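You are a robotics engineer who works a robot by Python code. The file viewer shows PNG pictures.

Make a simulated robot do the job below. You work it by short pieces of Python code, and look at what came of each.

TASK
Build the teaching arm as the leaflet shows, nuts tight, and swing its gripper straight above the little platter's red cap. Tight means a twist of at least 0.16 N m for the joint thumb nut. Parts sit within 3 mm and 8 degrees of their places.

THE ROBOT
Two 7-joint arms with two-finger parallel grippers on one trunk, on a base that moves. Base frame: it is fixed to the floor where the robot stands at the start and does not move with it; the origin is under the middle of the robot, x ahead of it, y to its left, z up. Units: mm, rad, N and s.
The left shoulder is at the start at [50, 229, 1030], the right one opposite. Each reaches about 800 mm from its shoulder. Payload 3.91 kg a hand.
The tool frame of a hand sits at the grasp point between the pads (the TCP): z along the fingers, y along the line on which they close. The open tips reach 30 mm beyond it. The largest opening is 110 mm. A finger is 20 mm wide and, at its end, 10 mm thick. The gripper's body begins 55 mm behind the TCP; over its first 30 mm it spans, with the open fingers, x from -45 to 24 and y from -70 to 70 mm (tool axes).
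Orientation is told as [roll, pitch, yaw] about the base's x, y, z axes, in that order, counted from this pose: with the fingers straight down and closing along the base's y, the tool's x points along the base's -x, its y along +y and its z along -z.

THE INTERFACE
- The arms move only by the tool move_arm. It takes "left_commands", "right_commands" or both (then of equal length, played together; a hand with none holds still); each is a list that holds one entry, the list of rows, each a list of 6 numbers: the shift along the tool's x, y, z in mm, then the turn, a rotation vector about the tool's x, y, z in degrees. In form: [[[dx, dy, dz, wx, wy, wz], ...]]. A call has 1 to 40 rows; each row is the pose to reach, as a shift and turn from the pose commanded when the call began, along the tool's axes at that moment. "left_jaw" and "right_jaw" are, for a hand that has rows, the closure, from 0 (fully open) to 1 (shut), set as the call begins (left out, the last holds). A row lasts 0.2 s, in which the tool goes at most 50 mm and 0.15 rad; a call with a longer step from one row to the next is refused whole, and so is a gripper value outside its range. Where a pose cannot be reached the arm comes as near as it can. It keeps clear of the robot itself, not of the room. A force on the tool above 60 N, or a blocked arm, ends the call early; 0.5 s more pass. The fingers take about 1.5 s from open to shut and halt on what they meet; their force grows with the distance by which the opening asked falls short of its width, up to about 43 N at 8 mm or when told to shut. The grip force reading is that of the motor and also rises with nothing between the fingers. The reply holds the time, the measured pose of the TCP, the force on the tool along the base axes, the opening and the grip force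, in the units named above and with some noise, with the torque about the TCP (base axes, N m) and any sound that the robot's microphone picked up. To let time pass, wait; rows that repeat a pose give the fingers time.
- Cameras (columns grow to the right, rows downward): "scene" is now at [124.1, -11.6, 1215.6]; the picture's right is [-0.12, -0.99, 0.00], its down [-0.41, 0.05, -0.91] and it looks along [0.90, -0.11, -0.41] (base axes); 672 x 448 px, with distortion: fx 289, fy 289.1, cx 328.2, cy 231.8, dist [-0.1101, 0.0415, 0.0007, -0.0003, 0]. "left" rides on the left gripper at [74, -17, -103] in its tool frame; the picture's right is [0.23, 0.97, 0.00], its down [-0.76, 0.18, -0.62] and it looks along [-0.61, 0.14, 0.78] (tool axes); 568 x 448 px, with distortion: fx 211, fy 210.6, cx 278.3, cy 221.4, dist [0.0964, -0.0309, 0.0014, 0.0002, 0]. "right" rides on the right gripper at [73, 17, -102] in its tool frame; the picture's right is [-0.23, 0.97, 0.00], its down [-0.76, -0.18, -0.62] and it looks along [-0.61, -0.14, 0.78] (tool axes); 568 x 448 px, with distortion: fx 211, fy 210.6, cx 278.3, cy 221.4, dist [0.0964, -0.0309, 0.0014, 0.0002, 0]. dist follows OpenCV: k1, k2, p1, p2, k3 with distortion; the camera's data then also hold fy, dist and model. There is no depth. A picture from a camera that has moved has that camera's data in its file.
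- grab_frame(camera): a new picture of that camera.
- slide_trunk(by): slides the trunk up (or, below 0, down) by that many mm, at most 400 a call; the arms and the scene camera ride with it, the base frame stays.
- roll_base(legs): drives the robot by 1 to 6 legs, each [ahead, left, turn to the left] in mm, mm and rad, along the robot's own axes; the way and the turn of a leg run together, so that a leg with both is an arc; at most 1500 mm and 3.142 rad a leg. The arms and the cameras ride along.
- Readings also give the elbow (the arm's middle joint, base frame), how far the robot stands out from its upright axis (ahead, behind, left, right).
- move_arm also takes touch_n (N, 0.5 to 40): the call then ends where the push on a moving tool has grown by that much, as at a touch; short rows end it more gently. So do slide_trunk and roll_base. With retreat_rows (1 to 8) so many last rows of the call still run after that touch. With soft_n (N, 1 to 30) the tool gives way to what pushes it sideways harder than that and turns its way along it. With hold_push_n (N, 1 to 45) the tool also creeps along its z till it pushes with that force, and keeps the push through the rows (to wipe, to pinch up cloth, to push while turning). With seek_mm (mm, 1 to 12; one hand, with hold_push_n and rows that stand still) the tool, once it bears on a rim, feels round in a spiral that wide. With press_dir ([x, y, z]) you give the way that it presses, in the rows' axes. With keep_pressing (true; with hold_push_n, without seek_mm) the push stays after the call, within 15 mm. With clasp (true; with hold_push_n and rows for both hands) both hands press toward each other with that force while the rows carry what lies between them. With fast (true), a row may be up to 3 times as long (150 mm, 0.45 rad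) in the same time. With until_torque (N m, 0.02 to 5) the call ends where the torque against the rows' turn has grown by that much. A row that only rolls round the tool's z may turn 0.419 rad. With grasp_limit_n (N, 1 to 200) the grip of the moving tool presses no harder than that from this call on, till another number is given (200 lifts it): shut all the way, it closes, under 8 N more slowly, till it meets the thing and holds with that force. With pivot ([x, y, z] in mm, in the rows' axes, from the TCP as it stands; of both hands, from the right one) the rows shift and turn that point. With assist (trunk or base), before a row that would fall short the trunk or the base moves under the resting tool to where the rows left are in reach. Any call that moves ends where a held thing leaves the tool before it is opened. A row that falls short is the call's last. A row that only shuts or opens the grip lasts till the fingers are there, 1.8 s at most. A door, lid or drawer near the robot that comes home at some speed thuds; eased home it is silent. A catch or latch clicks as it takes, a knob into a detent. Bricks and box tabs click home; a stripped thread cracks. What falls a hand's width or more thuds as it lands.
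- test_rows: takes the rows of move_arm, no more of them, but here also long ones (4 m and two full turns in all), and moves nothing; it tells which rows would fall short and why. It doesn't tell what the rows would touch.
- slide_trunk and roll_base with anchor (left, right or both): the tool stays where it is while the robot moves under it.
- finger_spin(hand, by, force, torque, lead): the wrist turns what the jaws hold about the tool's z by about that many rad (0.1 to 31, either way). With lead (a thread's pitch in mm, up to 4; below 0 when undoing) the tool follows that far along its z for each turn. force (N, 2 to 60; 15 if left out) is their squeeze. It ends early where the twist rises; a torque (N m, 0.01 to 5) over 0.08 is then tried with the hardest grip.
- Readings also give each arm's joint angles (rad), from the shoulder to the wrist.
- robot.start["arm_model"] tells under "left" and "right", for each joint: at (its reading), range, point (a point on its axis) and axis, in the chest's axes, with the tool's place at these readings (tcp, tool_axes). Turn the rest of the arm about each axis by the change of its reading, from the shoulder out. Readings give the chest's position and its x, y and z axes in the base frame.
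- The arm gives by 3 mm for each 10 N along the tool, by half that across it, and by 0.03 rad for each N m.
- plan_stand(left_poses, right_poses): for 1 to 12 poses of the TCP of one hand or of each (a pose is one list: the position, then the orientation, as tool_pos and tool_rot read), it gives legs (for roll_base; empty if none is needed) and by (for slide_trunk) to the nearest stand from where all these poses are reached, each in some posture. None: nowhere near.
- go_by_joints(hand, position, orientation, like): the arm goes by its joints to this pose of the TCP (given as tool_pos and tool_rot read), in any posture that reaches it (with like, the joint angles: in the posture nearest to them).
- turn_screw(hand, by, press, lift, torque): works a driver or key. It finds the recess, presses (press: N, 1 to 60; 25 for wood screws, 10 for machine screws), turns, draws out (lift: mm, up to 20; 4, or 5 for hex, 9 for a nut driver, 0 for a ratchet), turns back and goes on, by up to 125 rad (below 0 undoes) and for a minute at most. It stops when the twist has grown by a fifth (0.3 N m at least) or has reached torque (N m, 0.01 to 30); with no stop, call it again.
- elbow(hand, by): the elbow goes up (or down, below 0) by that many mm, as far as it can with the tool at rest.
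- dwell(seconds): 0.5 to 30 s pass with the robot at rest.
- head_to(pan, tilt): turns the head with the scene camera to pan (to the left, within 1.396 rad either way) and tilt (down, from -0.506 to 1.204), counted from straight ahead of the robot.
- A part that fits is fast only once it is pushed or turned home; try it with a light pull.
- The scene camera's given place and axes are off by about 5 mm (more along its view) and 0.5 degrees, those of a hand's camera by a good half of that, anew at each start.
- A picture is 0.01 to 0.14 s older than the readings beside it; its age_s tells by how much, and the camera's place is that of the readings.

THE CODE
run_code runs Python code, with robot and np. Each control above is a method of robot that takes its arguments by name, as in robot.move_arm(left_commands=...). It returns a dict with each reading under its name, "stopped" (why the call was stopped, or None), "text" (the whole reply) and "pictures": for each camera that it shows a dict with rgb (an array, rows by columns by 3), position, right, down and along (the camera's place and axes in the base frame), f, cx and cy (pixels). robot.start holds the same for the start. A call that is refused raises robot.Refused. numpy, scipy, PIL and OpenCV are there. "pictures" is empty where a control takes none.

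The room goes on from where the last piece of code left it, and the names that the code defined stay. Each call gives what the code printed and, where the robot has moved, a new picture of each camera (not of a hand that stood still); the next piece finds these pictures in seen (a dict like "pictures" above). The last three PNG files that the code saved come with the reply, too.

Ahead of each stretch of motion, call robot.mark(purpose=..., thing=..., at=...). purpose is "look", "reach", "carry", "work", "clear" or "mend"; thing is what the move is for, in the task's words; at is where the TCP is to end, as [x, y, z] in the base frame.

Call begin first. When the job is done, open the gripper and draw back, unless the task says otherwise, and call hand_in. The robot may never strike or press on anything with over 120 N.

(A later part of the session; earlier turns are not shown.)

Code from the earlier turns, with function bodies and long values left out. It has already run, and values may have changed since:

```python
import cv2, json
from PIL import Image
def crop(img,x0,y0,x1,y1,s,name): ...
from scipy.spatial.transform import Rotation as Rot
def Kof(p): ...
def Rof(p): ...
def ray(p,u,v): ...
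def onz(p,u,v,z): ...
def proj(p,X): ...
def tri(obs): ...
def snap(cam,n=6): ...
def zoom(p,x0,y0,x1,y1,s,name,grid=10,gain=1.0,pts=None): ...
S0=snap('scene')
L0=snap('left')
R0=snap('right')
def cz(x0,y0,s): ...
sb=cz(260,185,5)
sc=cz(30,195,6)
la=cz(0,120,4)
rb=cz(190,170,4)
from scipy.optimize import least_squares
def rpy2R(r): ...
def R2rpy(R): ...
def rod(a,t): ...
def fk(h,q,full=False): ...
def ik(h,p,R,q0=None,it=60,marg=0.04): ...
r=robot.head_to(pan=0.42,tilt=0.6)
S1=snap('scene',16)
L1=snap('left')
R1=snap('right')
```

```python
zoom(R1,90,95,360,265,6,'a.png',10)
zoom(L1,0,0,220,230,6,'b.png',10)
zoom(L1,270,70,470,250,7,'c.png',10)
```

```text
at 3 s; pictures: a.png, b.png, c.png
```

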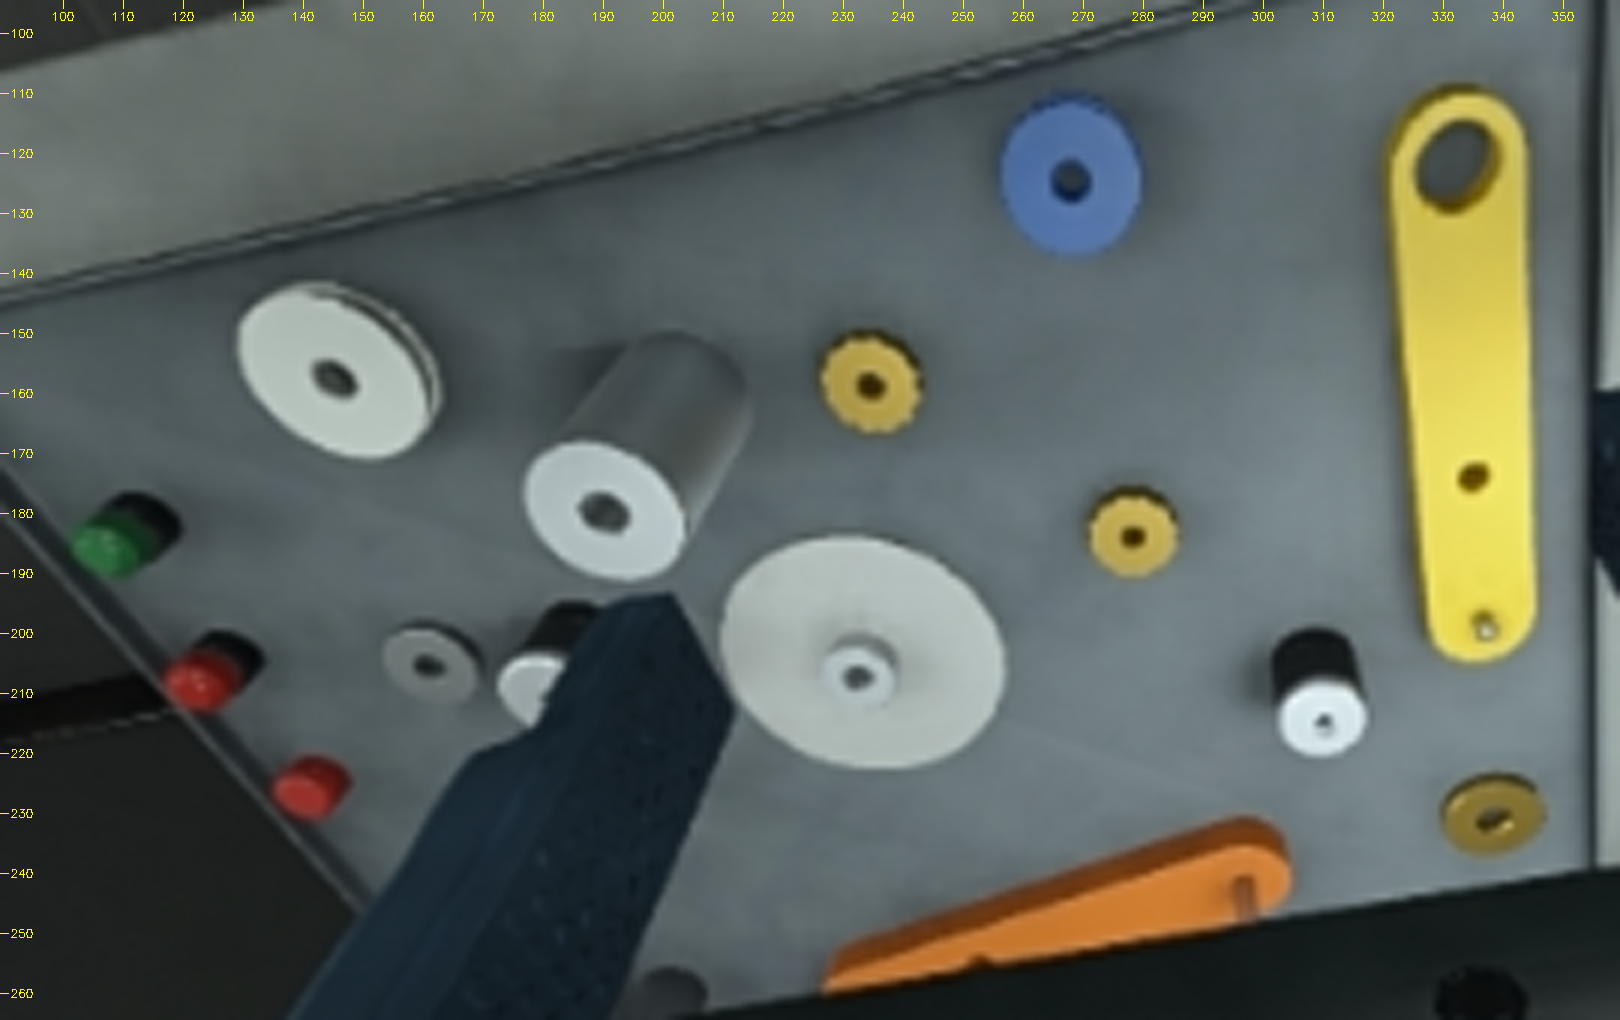

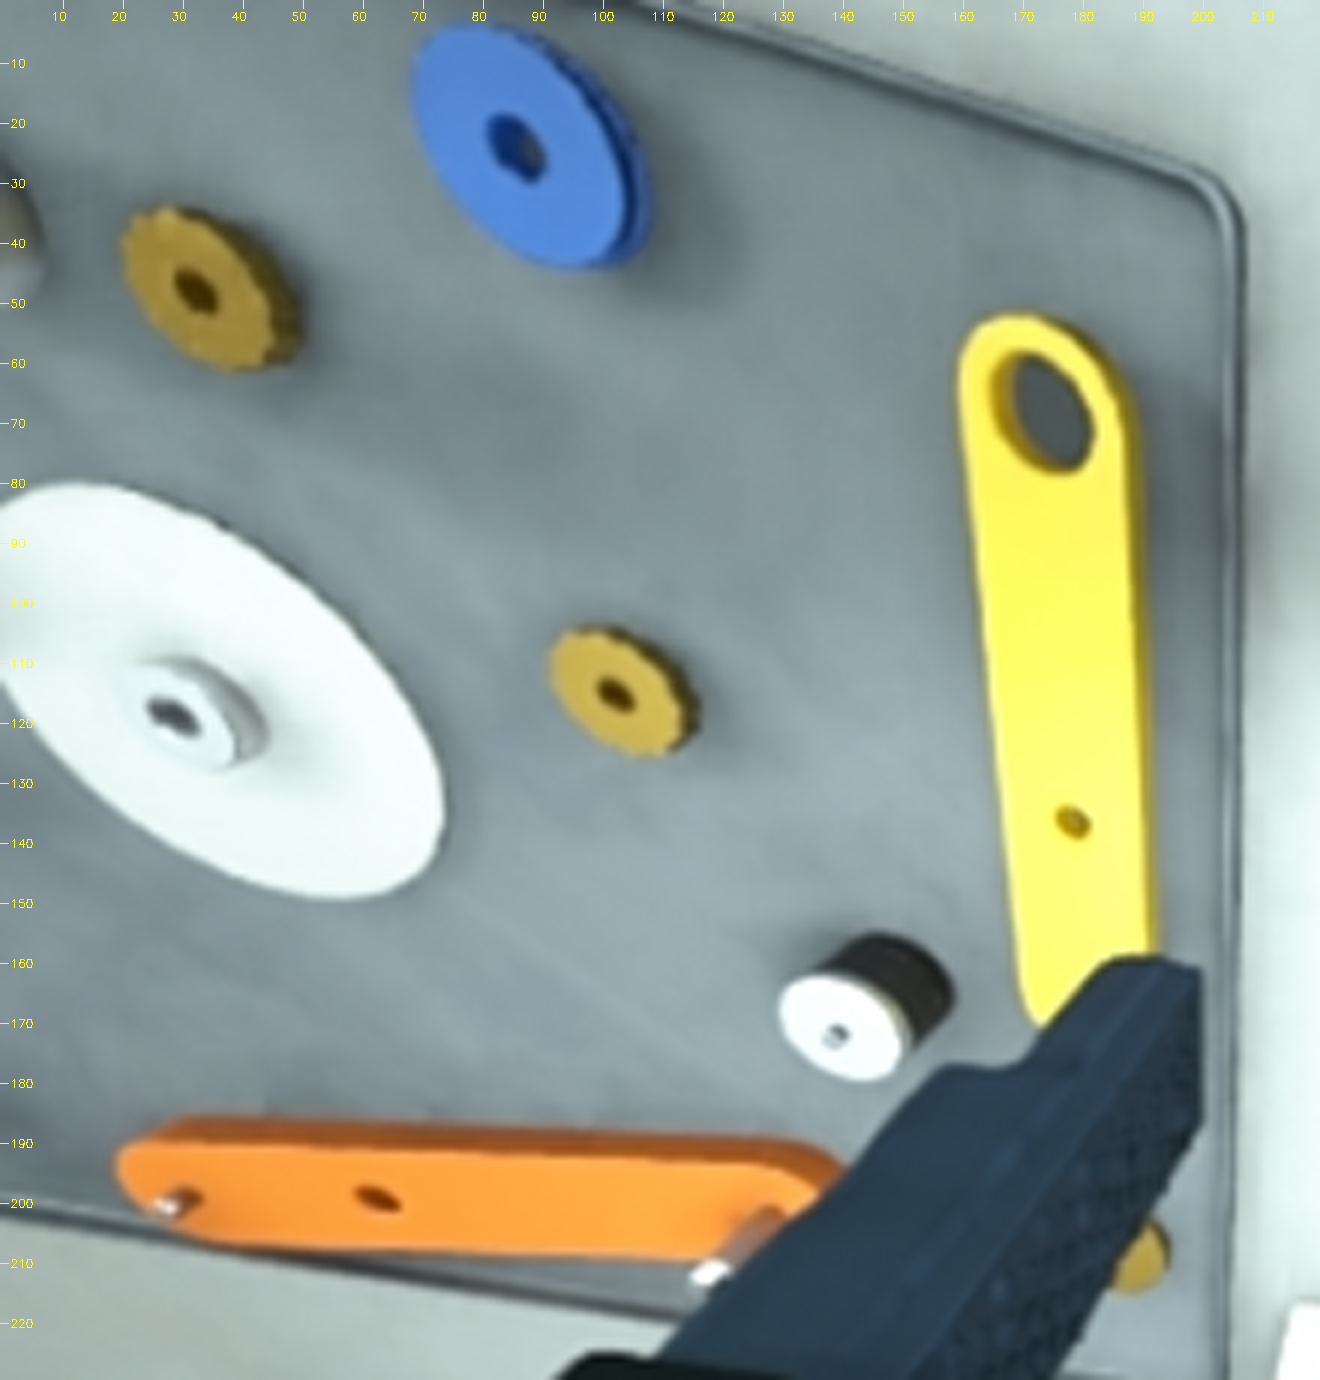

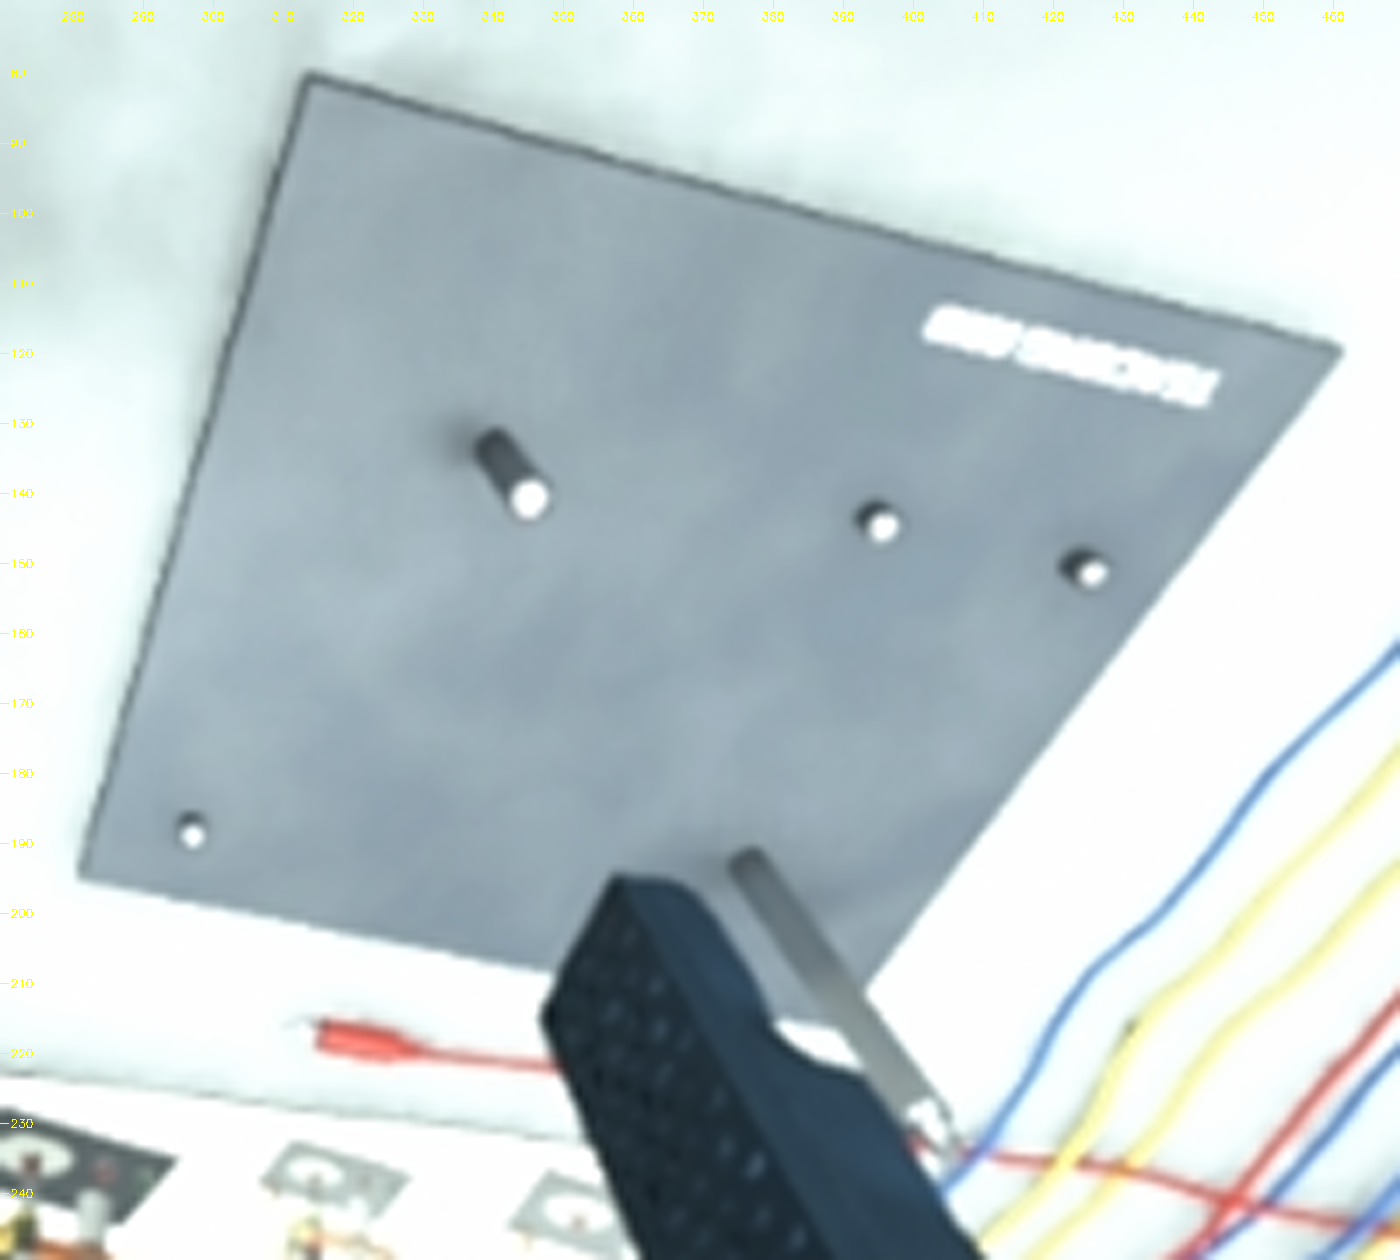

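```python
zoom(S1,420,205,672,420,6,'a.png',10)
zoom(R1,430,30,568,230,6,'b.png',10)
zoom(S0,400,190,520,300,10,'c.png',10)
```

```text
at 3 s; pictures: a.png, b.png, c.png
```

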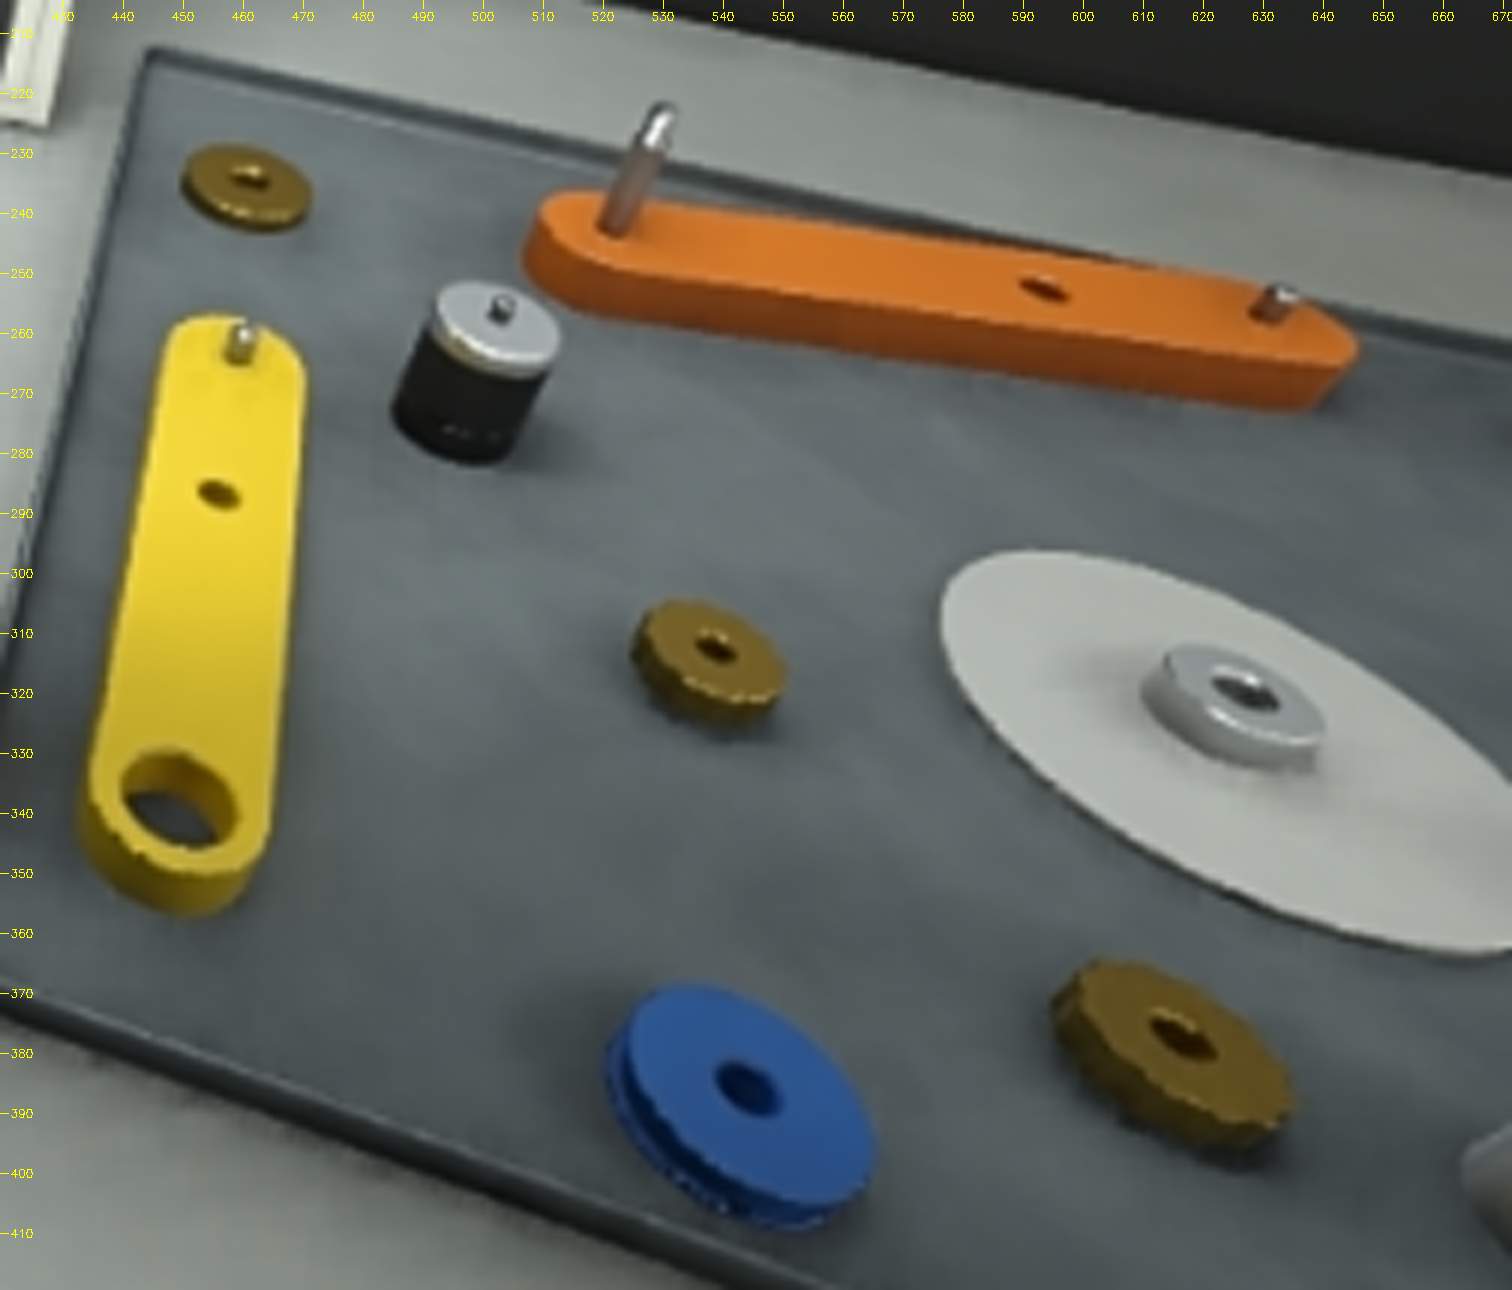

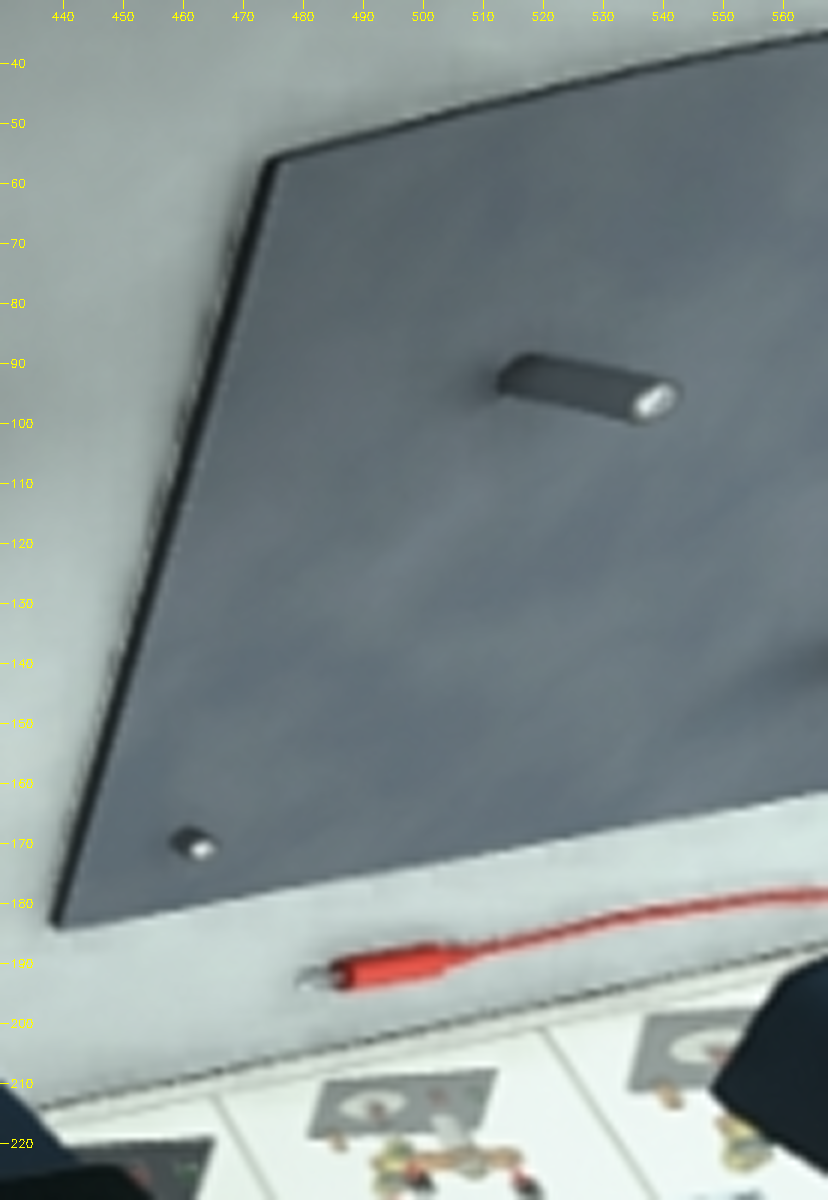

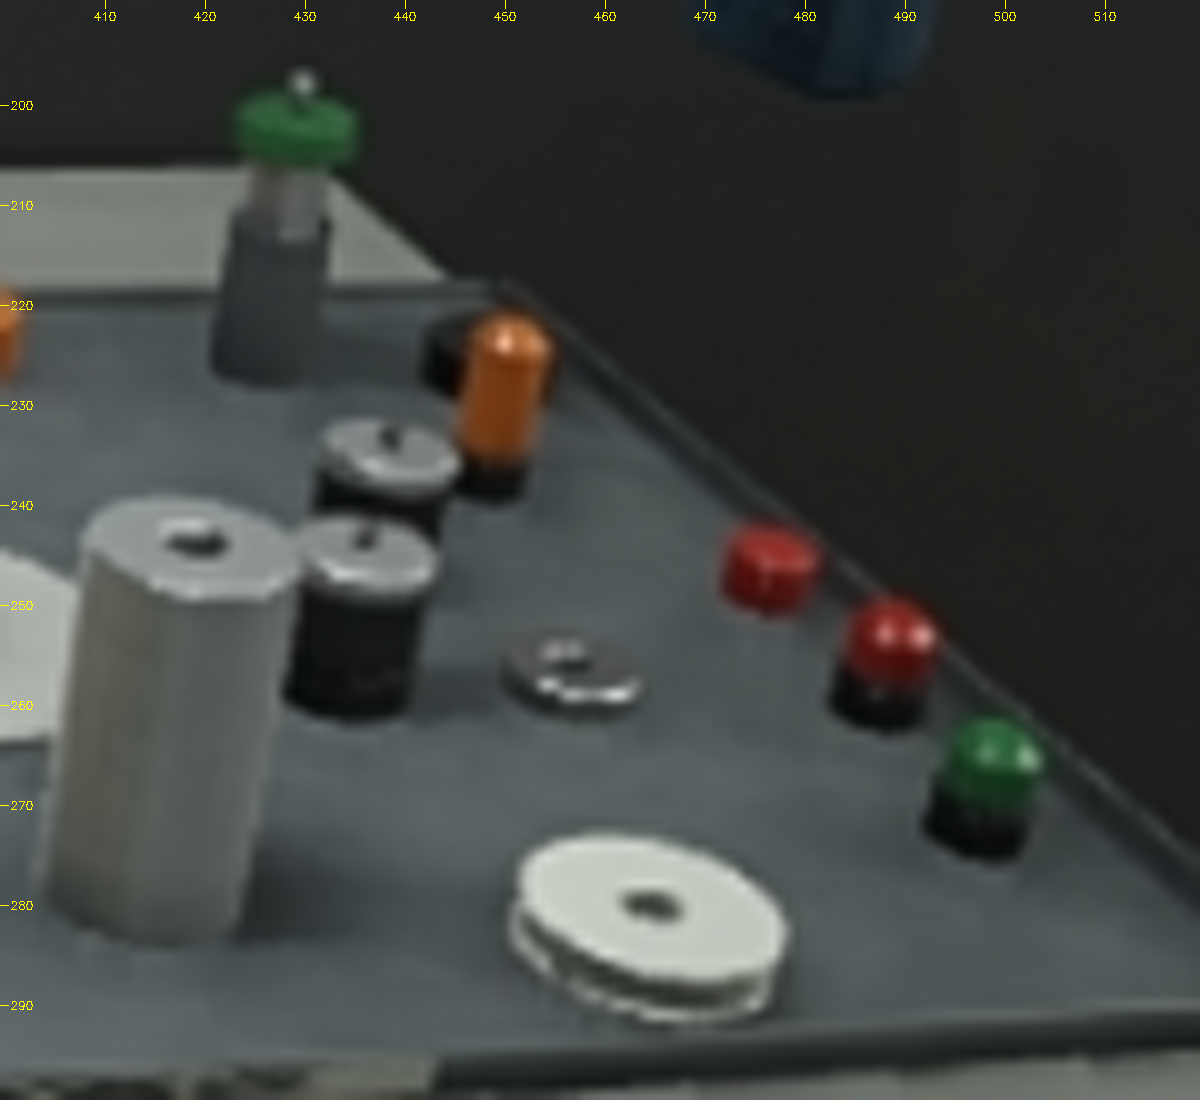

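```python
VW={'S0':('scene',S0),'L0':('left',L0),'R0':('right',R0),'S1':('scene',S1),'L1':('left',L1),'R1':('right',R1)}
OB={}
def ob(view,f,**kw):
    for n,(X,Y) in kw.items(): OB.setdefault(n,{})[view]=f(X,Y)
ob('S0',sb,blue=(454,517),nutA=(621,444),nutB=(435,363),yelbig=(173,489),yelhole=(180,366),col=(797,296),plat=(657,319),bwash=(188,232),orhole=(585,187),white=(1025,478))
ob('S0',cz(400,190,10),col=(197,543),white=(652,906),swash=(571,663))
ob('S0',sc,shaft=(759,429),cFR=(932,636),cFL=(106,655),cBR=(1114,321),pinR=(483,515),pinG=(315,521),pinO=(1019,333))
ob('L0',la,blue=(532,234),nutA=(367,271),yelhole=(756,451),col=(72,304),plat=(320,408),shaft=(1226,491),cFR=(1143,346),pinR=(1375,484))
ob('R0',rb,blue=(434,209),nutA=(322,279),yelbig=(620,210),shaft=(1189,214),cFR=(1018,97),pinR=(1373,145))
ob('R1',cz(90,95,6),blue=(1071,181),nutA=(871,386),nutB=(1133,537),yelbig=(1458,166),yelhole=(1473,477),col=(604,512),plat=(858,677),bwash=(1493,819),white=(335,379),swash=(429,665),yelpin=(1486,630))
ob('R1',cz(430,30,6),shaft=(655,401),cFR=(279,163),cBR=(62,927),pinO=(202,848))
ob('L1',cz(0,0,6),blue=(516,148),nutA=(196,292),nutB=(616,694),yelbig=(1043,412),yelhole=(1073,822),plat=(173,716),orhole=(378,1198),orpin=(166,1207))
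ob('L1',cz(270,70,7),shaft=(529,498),cFR=(311,78),cFL=(1343,352),cBR=(82,879),pinR=(883,526),pinG=(1092,573),pinO=(193,835))
ob('S1',cz(420,205,6),blue=(748,1088),nutA=(1183,1038),nutB=(716,649),yelbig=(180,798),yelhole=(219,494),plat=(1245,693),bwash=(250,179),orhole=(1044,289),yelpin=(243,329),orpin=(1285,293))
ob('S1',cz(160,150,7),shaft=(785,705),cFR=(937,1133),cFL=(37,768),cBR=(1322,582),pinR=(444,701),pinG=(274,642),pinO=(1185,577))
CAL={c:np.zeros(6) for c in ('scene','left','right')}
def cor(p,cam,c=None):
    c=CAL[cam] if c is None else c
    R=Rof(p);q=dict(p);q['position']=p['position']+R@c[:3];R2=R@Rot.from_rotvec(c[3:]).as_matrix()
    q['right'],q['down'],q['along']=R2.T;return q
def fproj(p,X):
    c=(np.atleast_2d(X)-p['position'])@Rof(p);x=c[:,0]/c[:,2];y=c[:,1]/c[:,2];k1,k2,p1,p2,k3=p['dist'];r2=x*x+y*y;g=1+k1*r2+k2*r2*r2
    return np.c_[p['f']*(x*g+2*p1*x*y+p2*(r2+2*x*x))+p['cx'],p['fy']*(y*g+p1*(r2+2*y*y)+2*p2*x*y)+p['cy']]
def avgpose(n=12):
    rs=[robot.grab_frame(camera='left') for i in range(n)]
    return {h:(np.mean([r[h+'_tool_pos'] for r in rs],0),rpy2R(np.mean([r[h+'_tool_rot'] for r in rs],0)),np.std([r[h+'_tool_pos'] for r in rs],0)) for h in ('left','right')}
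r=robot.grab_frame(camera='left');print(r.keys())
try:
    P=avgpose();print(P)
    TC={}
    for h,p in (('left',snap('left',12)),('right',snap('right',12))):
        x,R,_=P[h];q={k:v for k,v in p.items() if k!='rgb'};q['position']=R.T@(p['position']-x)
        for k in ('right','down','along'):q[k]=R.T@p[k]
        TC[h]=q;print(q)
        print(fproj(q,np.array([[sx*10,sy*55,30] for sy in(-1,1) for sx in (1,-1)])).round(1))
except Exception as e: print('ERR',e)
```

```text
dict_keys(['stopped', 'text', 'taken', 'pictures'])
ERR 'left_tool_pos'
at 3 s; pictures: none, as the robot has not moved
```

```python
print(r['text'],r['taken'])
TC={}
for h in ('left','right'):
    p=robot.start['pictures'][h];x=np.array(robot.start[h+'_tool_pos']);R=rpy2R(robot.start[h+'_tool_rot'])
    q={k:v for k,v in p.items() if k!='rgb'};q['position']=R.T@(p['position']-x)
    for k in ('right','down','along'):q[k]=R.T@p[k]
    TC[h]=q;print(q)
    print(fproj(q,np.array([[sx*10,sy*55,30] for sy in(-1,1) for sx in (1,-1)])).round(1))
ps=[robot.grab_frame(camera='left')['pictures']['left'] for i in range(6)]
print([ (p['position'],p['along']) for p in ps])
zoom(L1,140,140,240,240,10,'a.png',10,gain=1.5);zoom(L1,320,170,420,270,10,'b.png',10,gain=1.5)
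a=np.hstack([np.array(Image.open('a.png')),np.array(Image.open('b.png'))]);Image.fromarray(a).save('a.png')
zoom(R1,140,170,240,270,10,'c.png',10,gain=2);zoom(R1,330,140,430,240,10,'b.png',10,gain=2)
a=np.hstack([np.array(Image.open('c.png')),np.array(Image.open('b.png'))]);Image.fromarray(a).save('b.png')
import os;os.remove('c.png')
```

```text
taken 
{'position': array([  73.99776297,  -16.70226573, -102.25739775]), 'right': array([ 0.22739949,  0.97379889, -0.0016012 ]), 'down': array([-0.76172352,  0.17687677, -0.62331578]), 'along': array([-0.6067182 ,  0.14298204,  0.78196452]), 'f': 211.0, 'cx': 278.3, 'cy': 221.4, 'fy': 210.6, 'dist': array([ 0.0964, -0.0309,  0.0014,  0.0002,  0.    ]), 'model': 'radial', 'age_s': 0.096}
[[196.4 157.9]
 [196.9 185.2]
 [355.5 192. ]
 [343.6 214. ]]
{'position': array([  72.7,   16.3, -103.2]), 'right': array([-0.2263,  0.9741, -0.0026]), 'down': array([-0.7613, -0.1785, -0.6234]), 'along': array([-0.6076, -0.1391,  0.7819]), 'f': 211.0, 'cx': 278.3, 'cy': 221.4, 'fy': 210.6, 'dist': array([ 0.0964, -0.0309,  0.0014,  0.0002,  0.    ]), 'model': 'radial', 'age_s': 0.095}
[[200.1 189.8]
 [212.1 211.9]
 [359.4 155.2]
 [358.9 182.7]]
[(array([ 557.7,  146.5, 1277.9]), array([ 0.6136,  0.1171, -0.7809])), (array([ 557.7,  146.5, 1277.9]), array([ 0.6136,  0.1171, -0.7809])), (array([ 557.7,  146.5, 1277.9]), array([ 0.6136,  0.1171, -0.7809])), (array([ 557.7,  146.5, 1277.9]), array([ 0.6136,  0.1171, -0.7809])), (array([ 557.7,  146.5, 1277.9]), array([ 0.6136,  0.1171, -0.7809])), (array([ 557.7,  146.5, 1277.9]), array([ 0.6136,  0.1171, -0.7809]))]
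at 3 s; pictures: a.png, b.png
```

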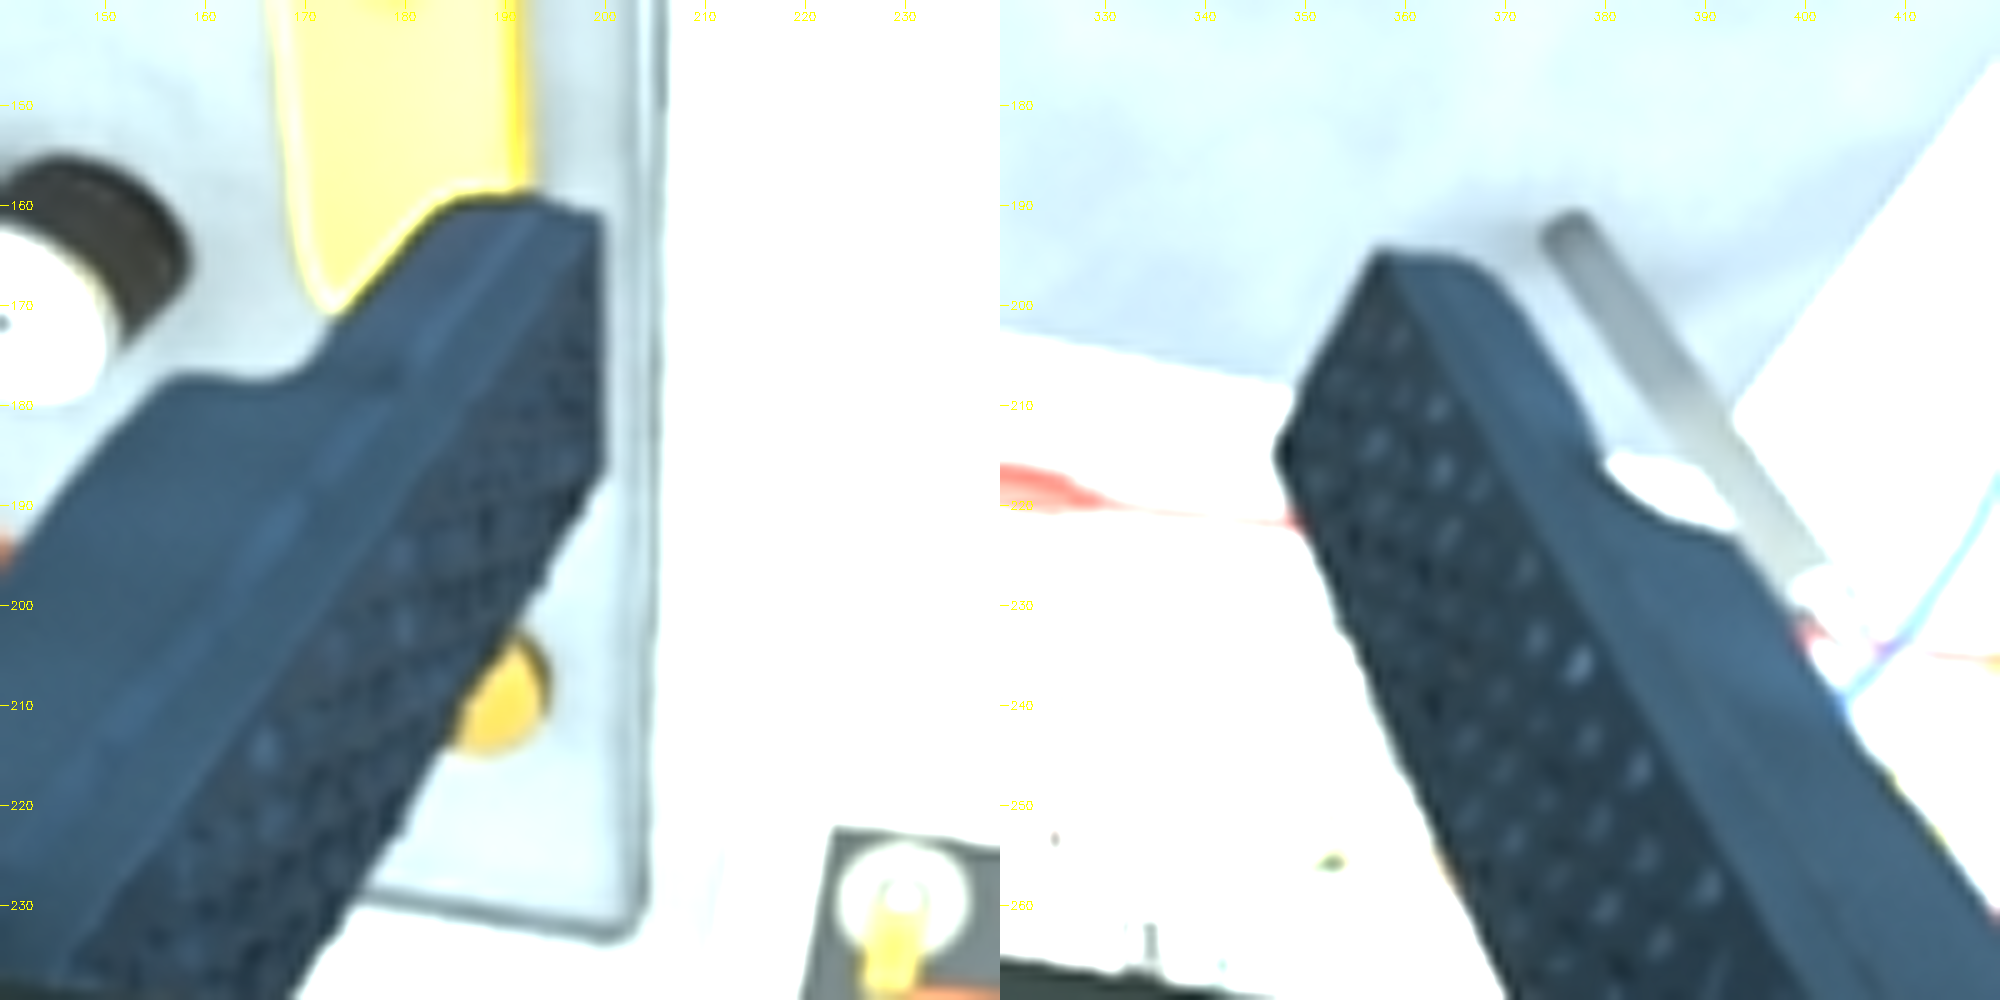

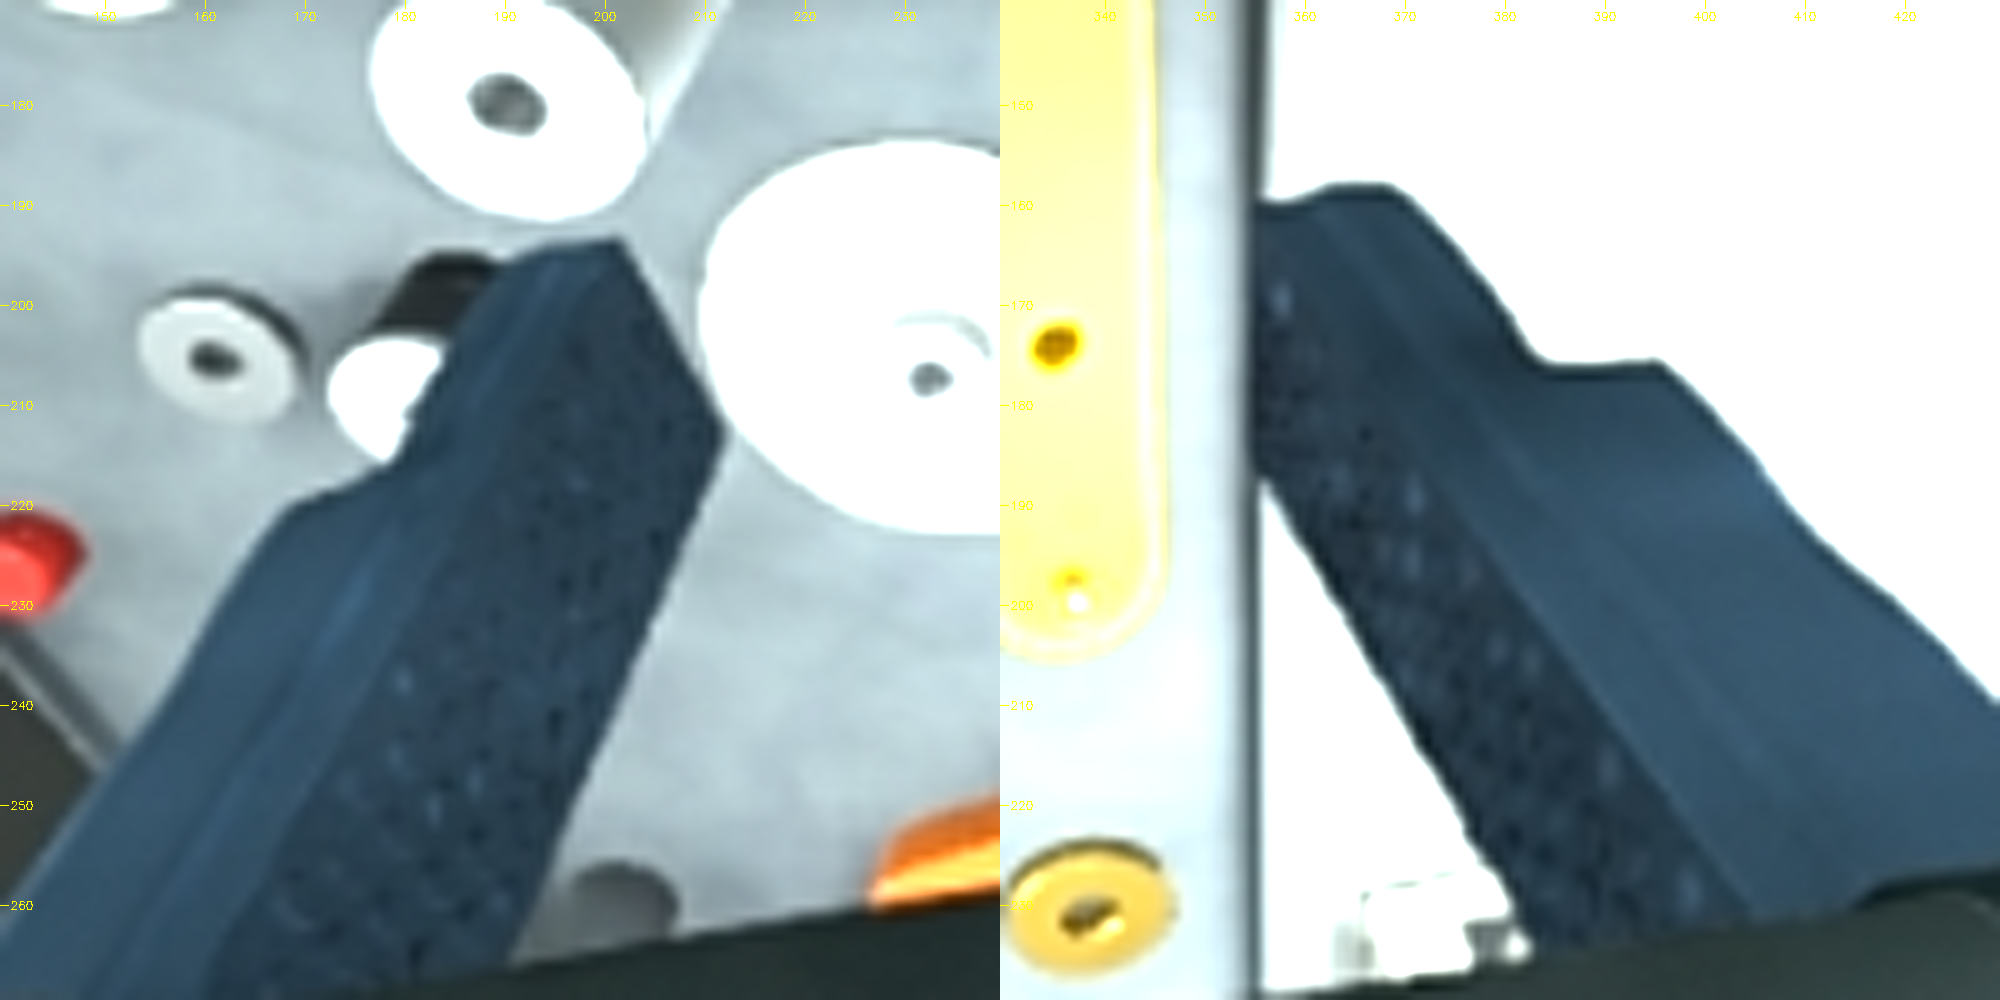

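```python
def tiles(lst,half,s,name,gain=1.0,cols=4):
    T=[]
    for p,u,v in lst:
        img=p['rgb'].astype(np.float32);u=int(round(u));v=int(round(v))
        pad=cv2.copyMakeBorder(img,half,half,half,half,cv2.BORDER_CONSTANT)
        c=np.clip(cv2.resize(pad[v:v+2*half,u:u+2*half],None,fx=s,fy=s,interpolation=cv2.INTER_CUBIC)*gain,0,255).astype(np.uint8)
        cv2.putText(c,f'{u-half},{v-half}',(2,12),0,0.45,(255,255,0),1);T.append(c)
    while len(T)%cols:T.append(np.zeros_like(T[0]))
    Image.fromarray(np.vstack([np.hstack(T[i:i+cols]) for i in range(0,len(T),cols)])).save(name)
tiles([(L1,140,261),(L1,217,270),(L1,375,293),(L1,433,303),(R1,133,293),(R1,188,284),(R1,336,261),(R1,409,252)],15,10,'a.png',gain=3.5)
```

```text
at 3 s; pictures: a.png
```

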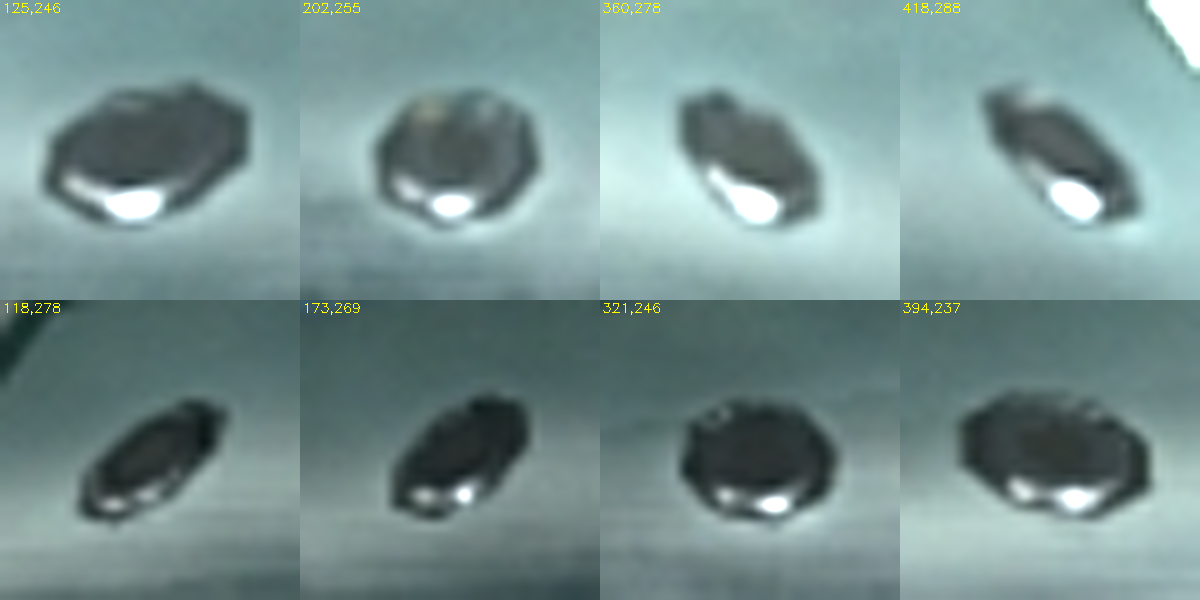

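```python
FING={'left':np.array([(199.8,160.4),(200.1,186.2),(357.3,193.9),(346.6,214.9)]),'right':np.array([(201.7,192.9),(212.2,212.8),(354.7,159.5),(354.8,186.0)])}
SCR={'left':np.array([(125+14.7,246+15.5),(202+15.7,255+15.8),(360+14.9,278+15.8),(418+16.1,288+15.6)])-0.5,'right':np.array([(118+15.3,278+16.0),(173+16.0,269+15.7),(321+15.8,246+16.2),(394+15.6,237+15.5)])-0.5}
# mount estimates: pool every reading that came with a picture
MS={'left':[], 'right':[]}
def addmount(r):
    for h in ('left','right'):
        if h in r.get('pictures',{}) and h+'_tool_pos' in r:
            p=r['pictures'][h];x=np.array(r[h+'_tool_pos']);R=rpy2R(r[h+'_tool_rot'])
            MS[h].append((R.T@(p['position']-x),R.T@Rof(p)))
addmount(robot.start)
for h,p in (('left',L1),('right',R1)):
    for x,rr in dict(left=[([633.1,160.7,1176.9],[-.001,-.001,-.043]),([633.6,160.8,1177.0],[-.001,-.001,-.043])],right=[([566.6,-90.6,1172.8],[.001,-.001,-.044]),([567.1,-90.7,1172.8],[.001,-.001,-.044])])[h]:
        addmount({'pictures':{h:p},h+'_tool_pos':x,h+'_tool_rot':rr})
def updmount():
    for h in MS:
        TC[h]['position']=np.mean([m[0] for m in MS[h]],0);R=Rot.from_matrix([m[1] for m in MS[h]]).mean().as_matrix()
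        TC[h]['right'],TC[h]['down'],TC[h]['along']=R.T
for h in MS: print([m[0].round(1) for m in MS[h]])
updmount()
PT={}
def BA(verbose=True,vs_t=0.4,vs_r=0.001):
    global SH,VOFF
    names=[n for n in OB if len(OB[n])>1];vs=sorted({v for n in names for v in OB[n]});cams=['scene','left','right']
    X0=[tri([(cor(VW[v][1],VW[v][0]),*uv) for v,uv in OB[n].items()])[0] for n in names]
    x0=np.r_[np.concatenate([CAL[c] for c in cams]),[10,55,30,24,40,20,-60],np.zeros(6*len(vs)),np.ravel(X0)]
    idx={v:[i for i,n in enumerate(names) if v in OB[n]] for v in vs};uvs={v:np.array([OB[names[i]][v] for i in idx[v]]) for v in vs}
    def res(x,det=False):
        C={c:x[6*i:6*i+6] for i,c in enumerate(cams)};sh=x[18:25];V=x[25:25+6*len(vs)].reshape(-1,6);X=x[25+6*len(vs):].reshape(-1,3);out=[];D={}
        for c in cams: out.append(C[c]/(np.r_[4,4,6,[.007]*3] if c=='scene' else np.r_[2,2,3,[.004]*3]))
        out.append((sh-[10,55,30,24,40,20,-60])/[.7,.5,.4,3,30,30,30])
        for h in ('left','right'):
            q=cor(TC[h],h,C[h])
            e=fproj(q,np.array([[sx*sh[0],sy*sh[1],sh[2]] for sy in(-1,1) for sx in (1,-1)]))-FING[h];out.append(e.ravel()/.4);D['f'+h]=e
            e=fproj(q,np.array([[sh[3],y,sh[6]] for y in(-sh[4],-sh[5],sh[5],sh[4])]))-SCR[h];out.append(e.ravel()/.4);D['s'+h]=e
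        for j,v in enumerate(vs):
            c,p=VW[v];e=fproj(cor(cor(p,c,C[c]),c,V[j]),X[idx[v]])-uvs[v];out.append(e.ravel()/.3);out.append(V[j]/np.r_[[vs_t]*3,[vs_r]*3]);D[v]=e
        return D if det else np.concatenate(out)
    s=least_squares(res,x0,loss='soft_l1',f_scale=2,x_scale='jac');x=s.x
    for i,c in enumerate(cams): CAL[c]=x[6*i:6*i+6]
    SH=x[18:25];X=x[25+6*len(vs):].reshape(-1,3);VOFF=dict(zip(vs,x[25:25+6*len(vs)].reshape(-1,6)))
    sd=np.sqrt(np.diag(np.linalg.inv(s.jac.T@s.jac)))
    for n,p in zip(names,X):PT[n]=p
    if verbose:
        for i,c in enumerate(cams):print(c,CAL[c][:3].round(2),(CAL[c][3:]*1000).round(1),'sd',sd[6*i:6*i+3].round(2),(sd[6*i+3:6*i+6]*1000).round(1))
        print('shape',SH.round(2));print({k:round(float(np.abs(e).max()),2) for k,e in res(x,True).items()})
        for i,n in enumerate(names):print(n,PT[n].round(1),sd[25+6*len(vs)+3*i:][:3].round(1))
BA()
```

```text
[array([  74. ,  -16.7, -102.3]), array([  74.6,  -17.5, -101.1]), array([  75.1,  -17.7, -101. ])]
[array([  72.7,   16.3, -103.2]), array([  69.8,   16.6, -104.4]), array([  70.3,   16.7, -104.4])]
scene [0.43 3.97 1.77] [-5.2  2.5 -3.9] sd [0.79 1.33 1.09] [2.3 1.6 1.5]
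left [-1.45 -0.42 -1.37] [-2.9 -1.   1.1] sd [0.22 0.4  1.15] [2.  1.3 1.1]
right [ 1.14 -3.23 -5.7 ] [-3.5 -1.8  0.6] sd [0.22 0.42 1.18] [2.  1.3 1.1]
shape [  9.62  55.12  29.92  22.71  45.3   24.86 -62.7 ]
{'fleft': 0.51, 'sleft': 0.17, 'fright': 1.09, 'sright': 0.13, 'L0': 0.68, 'L1': 0.36, 'R0': 0.7, 'R1': 0.6, 'S0': 0.52, 'S1': 0.35}
blue [ 588.3 -114.4  872.3] [1.  0.6 1.5]
nutA [ 629.6 -196.5  874.1] [1.1 0.8 1.5]
nutB [ 705.2 -127.9  875. ] [1.2 0.7 1.6]
yelbig [614.2  -4.2 876.5] [1.  0.5 1.5]
yelhole [714.3  -9.2 876.5] [1.2 0.6 1.6]
col [ 620.5 -262.1  945.6] [1.1 1.  1.6]
plat [ 734.9 -246.2  876.1] [1.3 1.  1.6]
bwash [881.8 -16.8 868.7] [2.6 0.8 2.2]
orhole [ 895.1 -253.5  881. ] [2.  1.4 1.9]
white [ 585.1 -362.   871.2] [1.2 1.3 1.8]
swash [ 691.3 -403.5  868.5] [1.8 1.8 2.2]
shaft [655.5 279.  907.3] [1.  0.8 1.6]
cFR [588.8 208.3 865.2] [0.9 0.6 1.6]
cFL [601.3 475.6 866.8] [1.1 1.3 1.8]
cBR [805.5 198.1 866.2] [1.6 0.9 1.8]
pinR [654.9 382.9 877.8] [1.2 1.1 1.8]
pinG [658.2 443.2 877.2] [1.3 1.4 1.9]
pinO [777.8 228.2 876.8] [1.5 0.9 1.8]
yelpin [771.9 -11.6 887. ] [2.1 0.8 2.3]
orpin [ 903.9 -312.9  890.8] [2.3 1.9 2.1]
at 3 s; pictures: none, as the robot has not moved
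```

```python
for c,a,b in (('left',L0,L1),('right',R0,R1),('scene',S0,S1)):
    print(c,'start',robot.start['pictures'][c]['position'],robot.start['pictures'][c]['along'],'grab0',a['position'],a['along'])
    print('   seen',seen[c]['position'] if c in seen else None,'grab1',b['position'],b['along'])
    g=robot.grab_frame(camera=c)['pictures'][c];print('   now',g['position'],g['along'],g['right'],g['age_s'])
print(robot.test_rows(left_commands=[[[0,0,0,0,0,0]]]))
```

```text
left start [ 316.2  131.2 1278.5] [ 0.6075  0.1422 -0.7815] grab0 [ 316.2  131.2 1278.5] [ 0.6075  0.1422 -0.7815]
   seen [ 557.7  146.5 1277.9] grab1 [ 557.7  146.5 1277.9] [ 0.6136  0.1171 -0.7809]
   now [ 557.7  146.5 1277.9] [ 0.6136  0.1171 -0.7809] [-1.863e-01  9.825e-01  8.000e-04] 0.093
right start [ 262.9  -89.4 1276.1] [ 0.6076 -0.1391 -0.7819] grab0 [ 262.9  -89.4 1276.1] [ 0.6076 -0.1391 -0.7819]
   seen [ 497.5  -71.  1277.1] grab1 [ 497.5  -71.  1277.1] [ 0.601  -0.1678 -0.7813]
   now [ 497.5  -71.  1277.1] [ 0.601  -0.1678 -0.7813] [0.2689 0.9632 0.    ] 0.092
scene start [ 124.1  -11.6 1215.6] [ 0.9049 -0.11   -0.4112] grab0 [ 124.1  -11.6 1215.6] [ 0.9049 -0.11   -0.4112]
   seen [ 351.8   62.4 1199.1] grab1 [ 351.8   62.4 1199.1] [ 0.7668  0.3044 -0.5651]
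   now [ 351.8   62.4 1199.1] [ 0.7668  0.3044 -0.5651] [ 0.3689 -0.9295  0.    ] 0.102
{'stopped': None, 'text': 'every row is in reach', 'every row is in reach': '', 'pictures': {}}
at 3 s; pictures: scene
```

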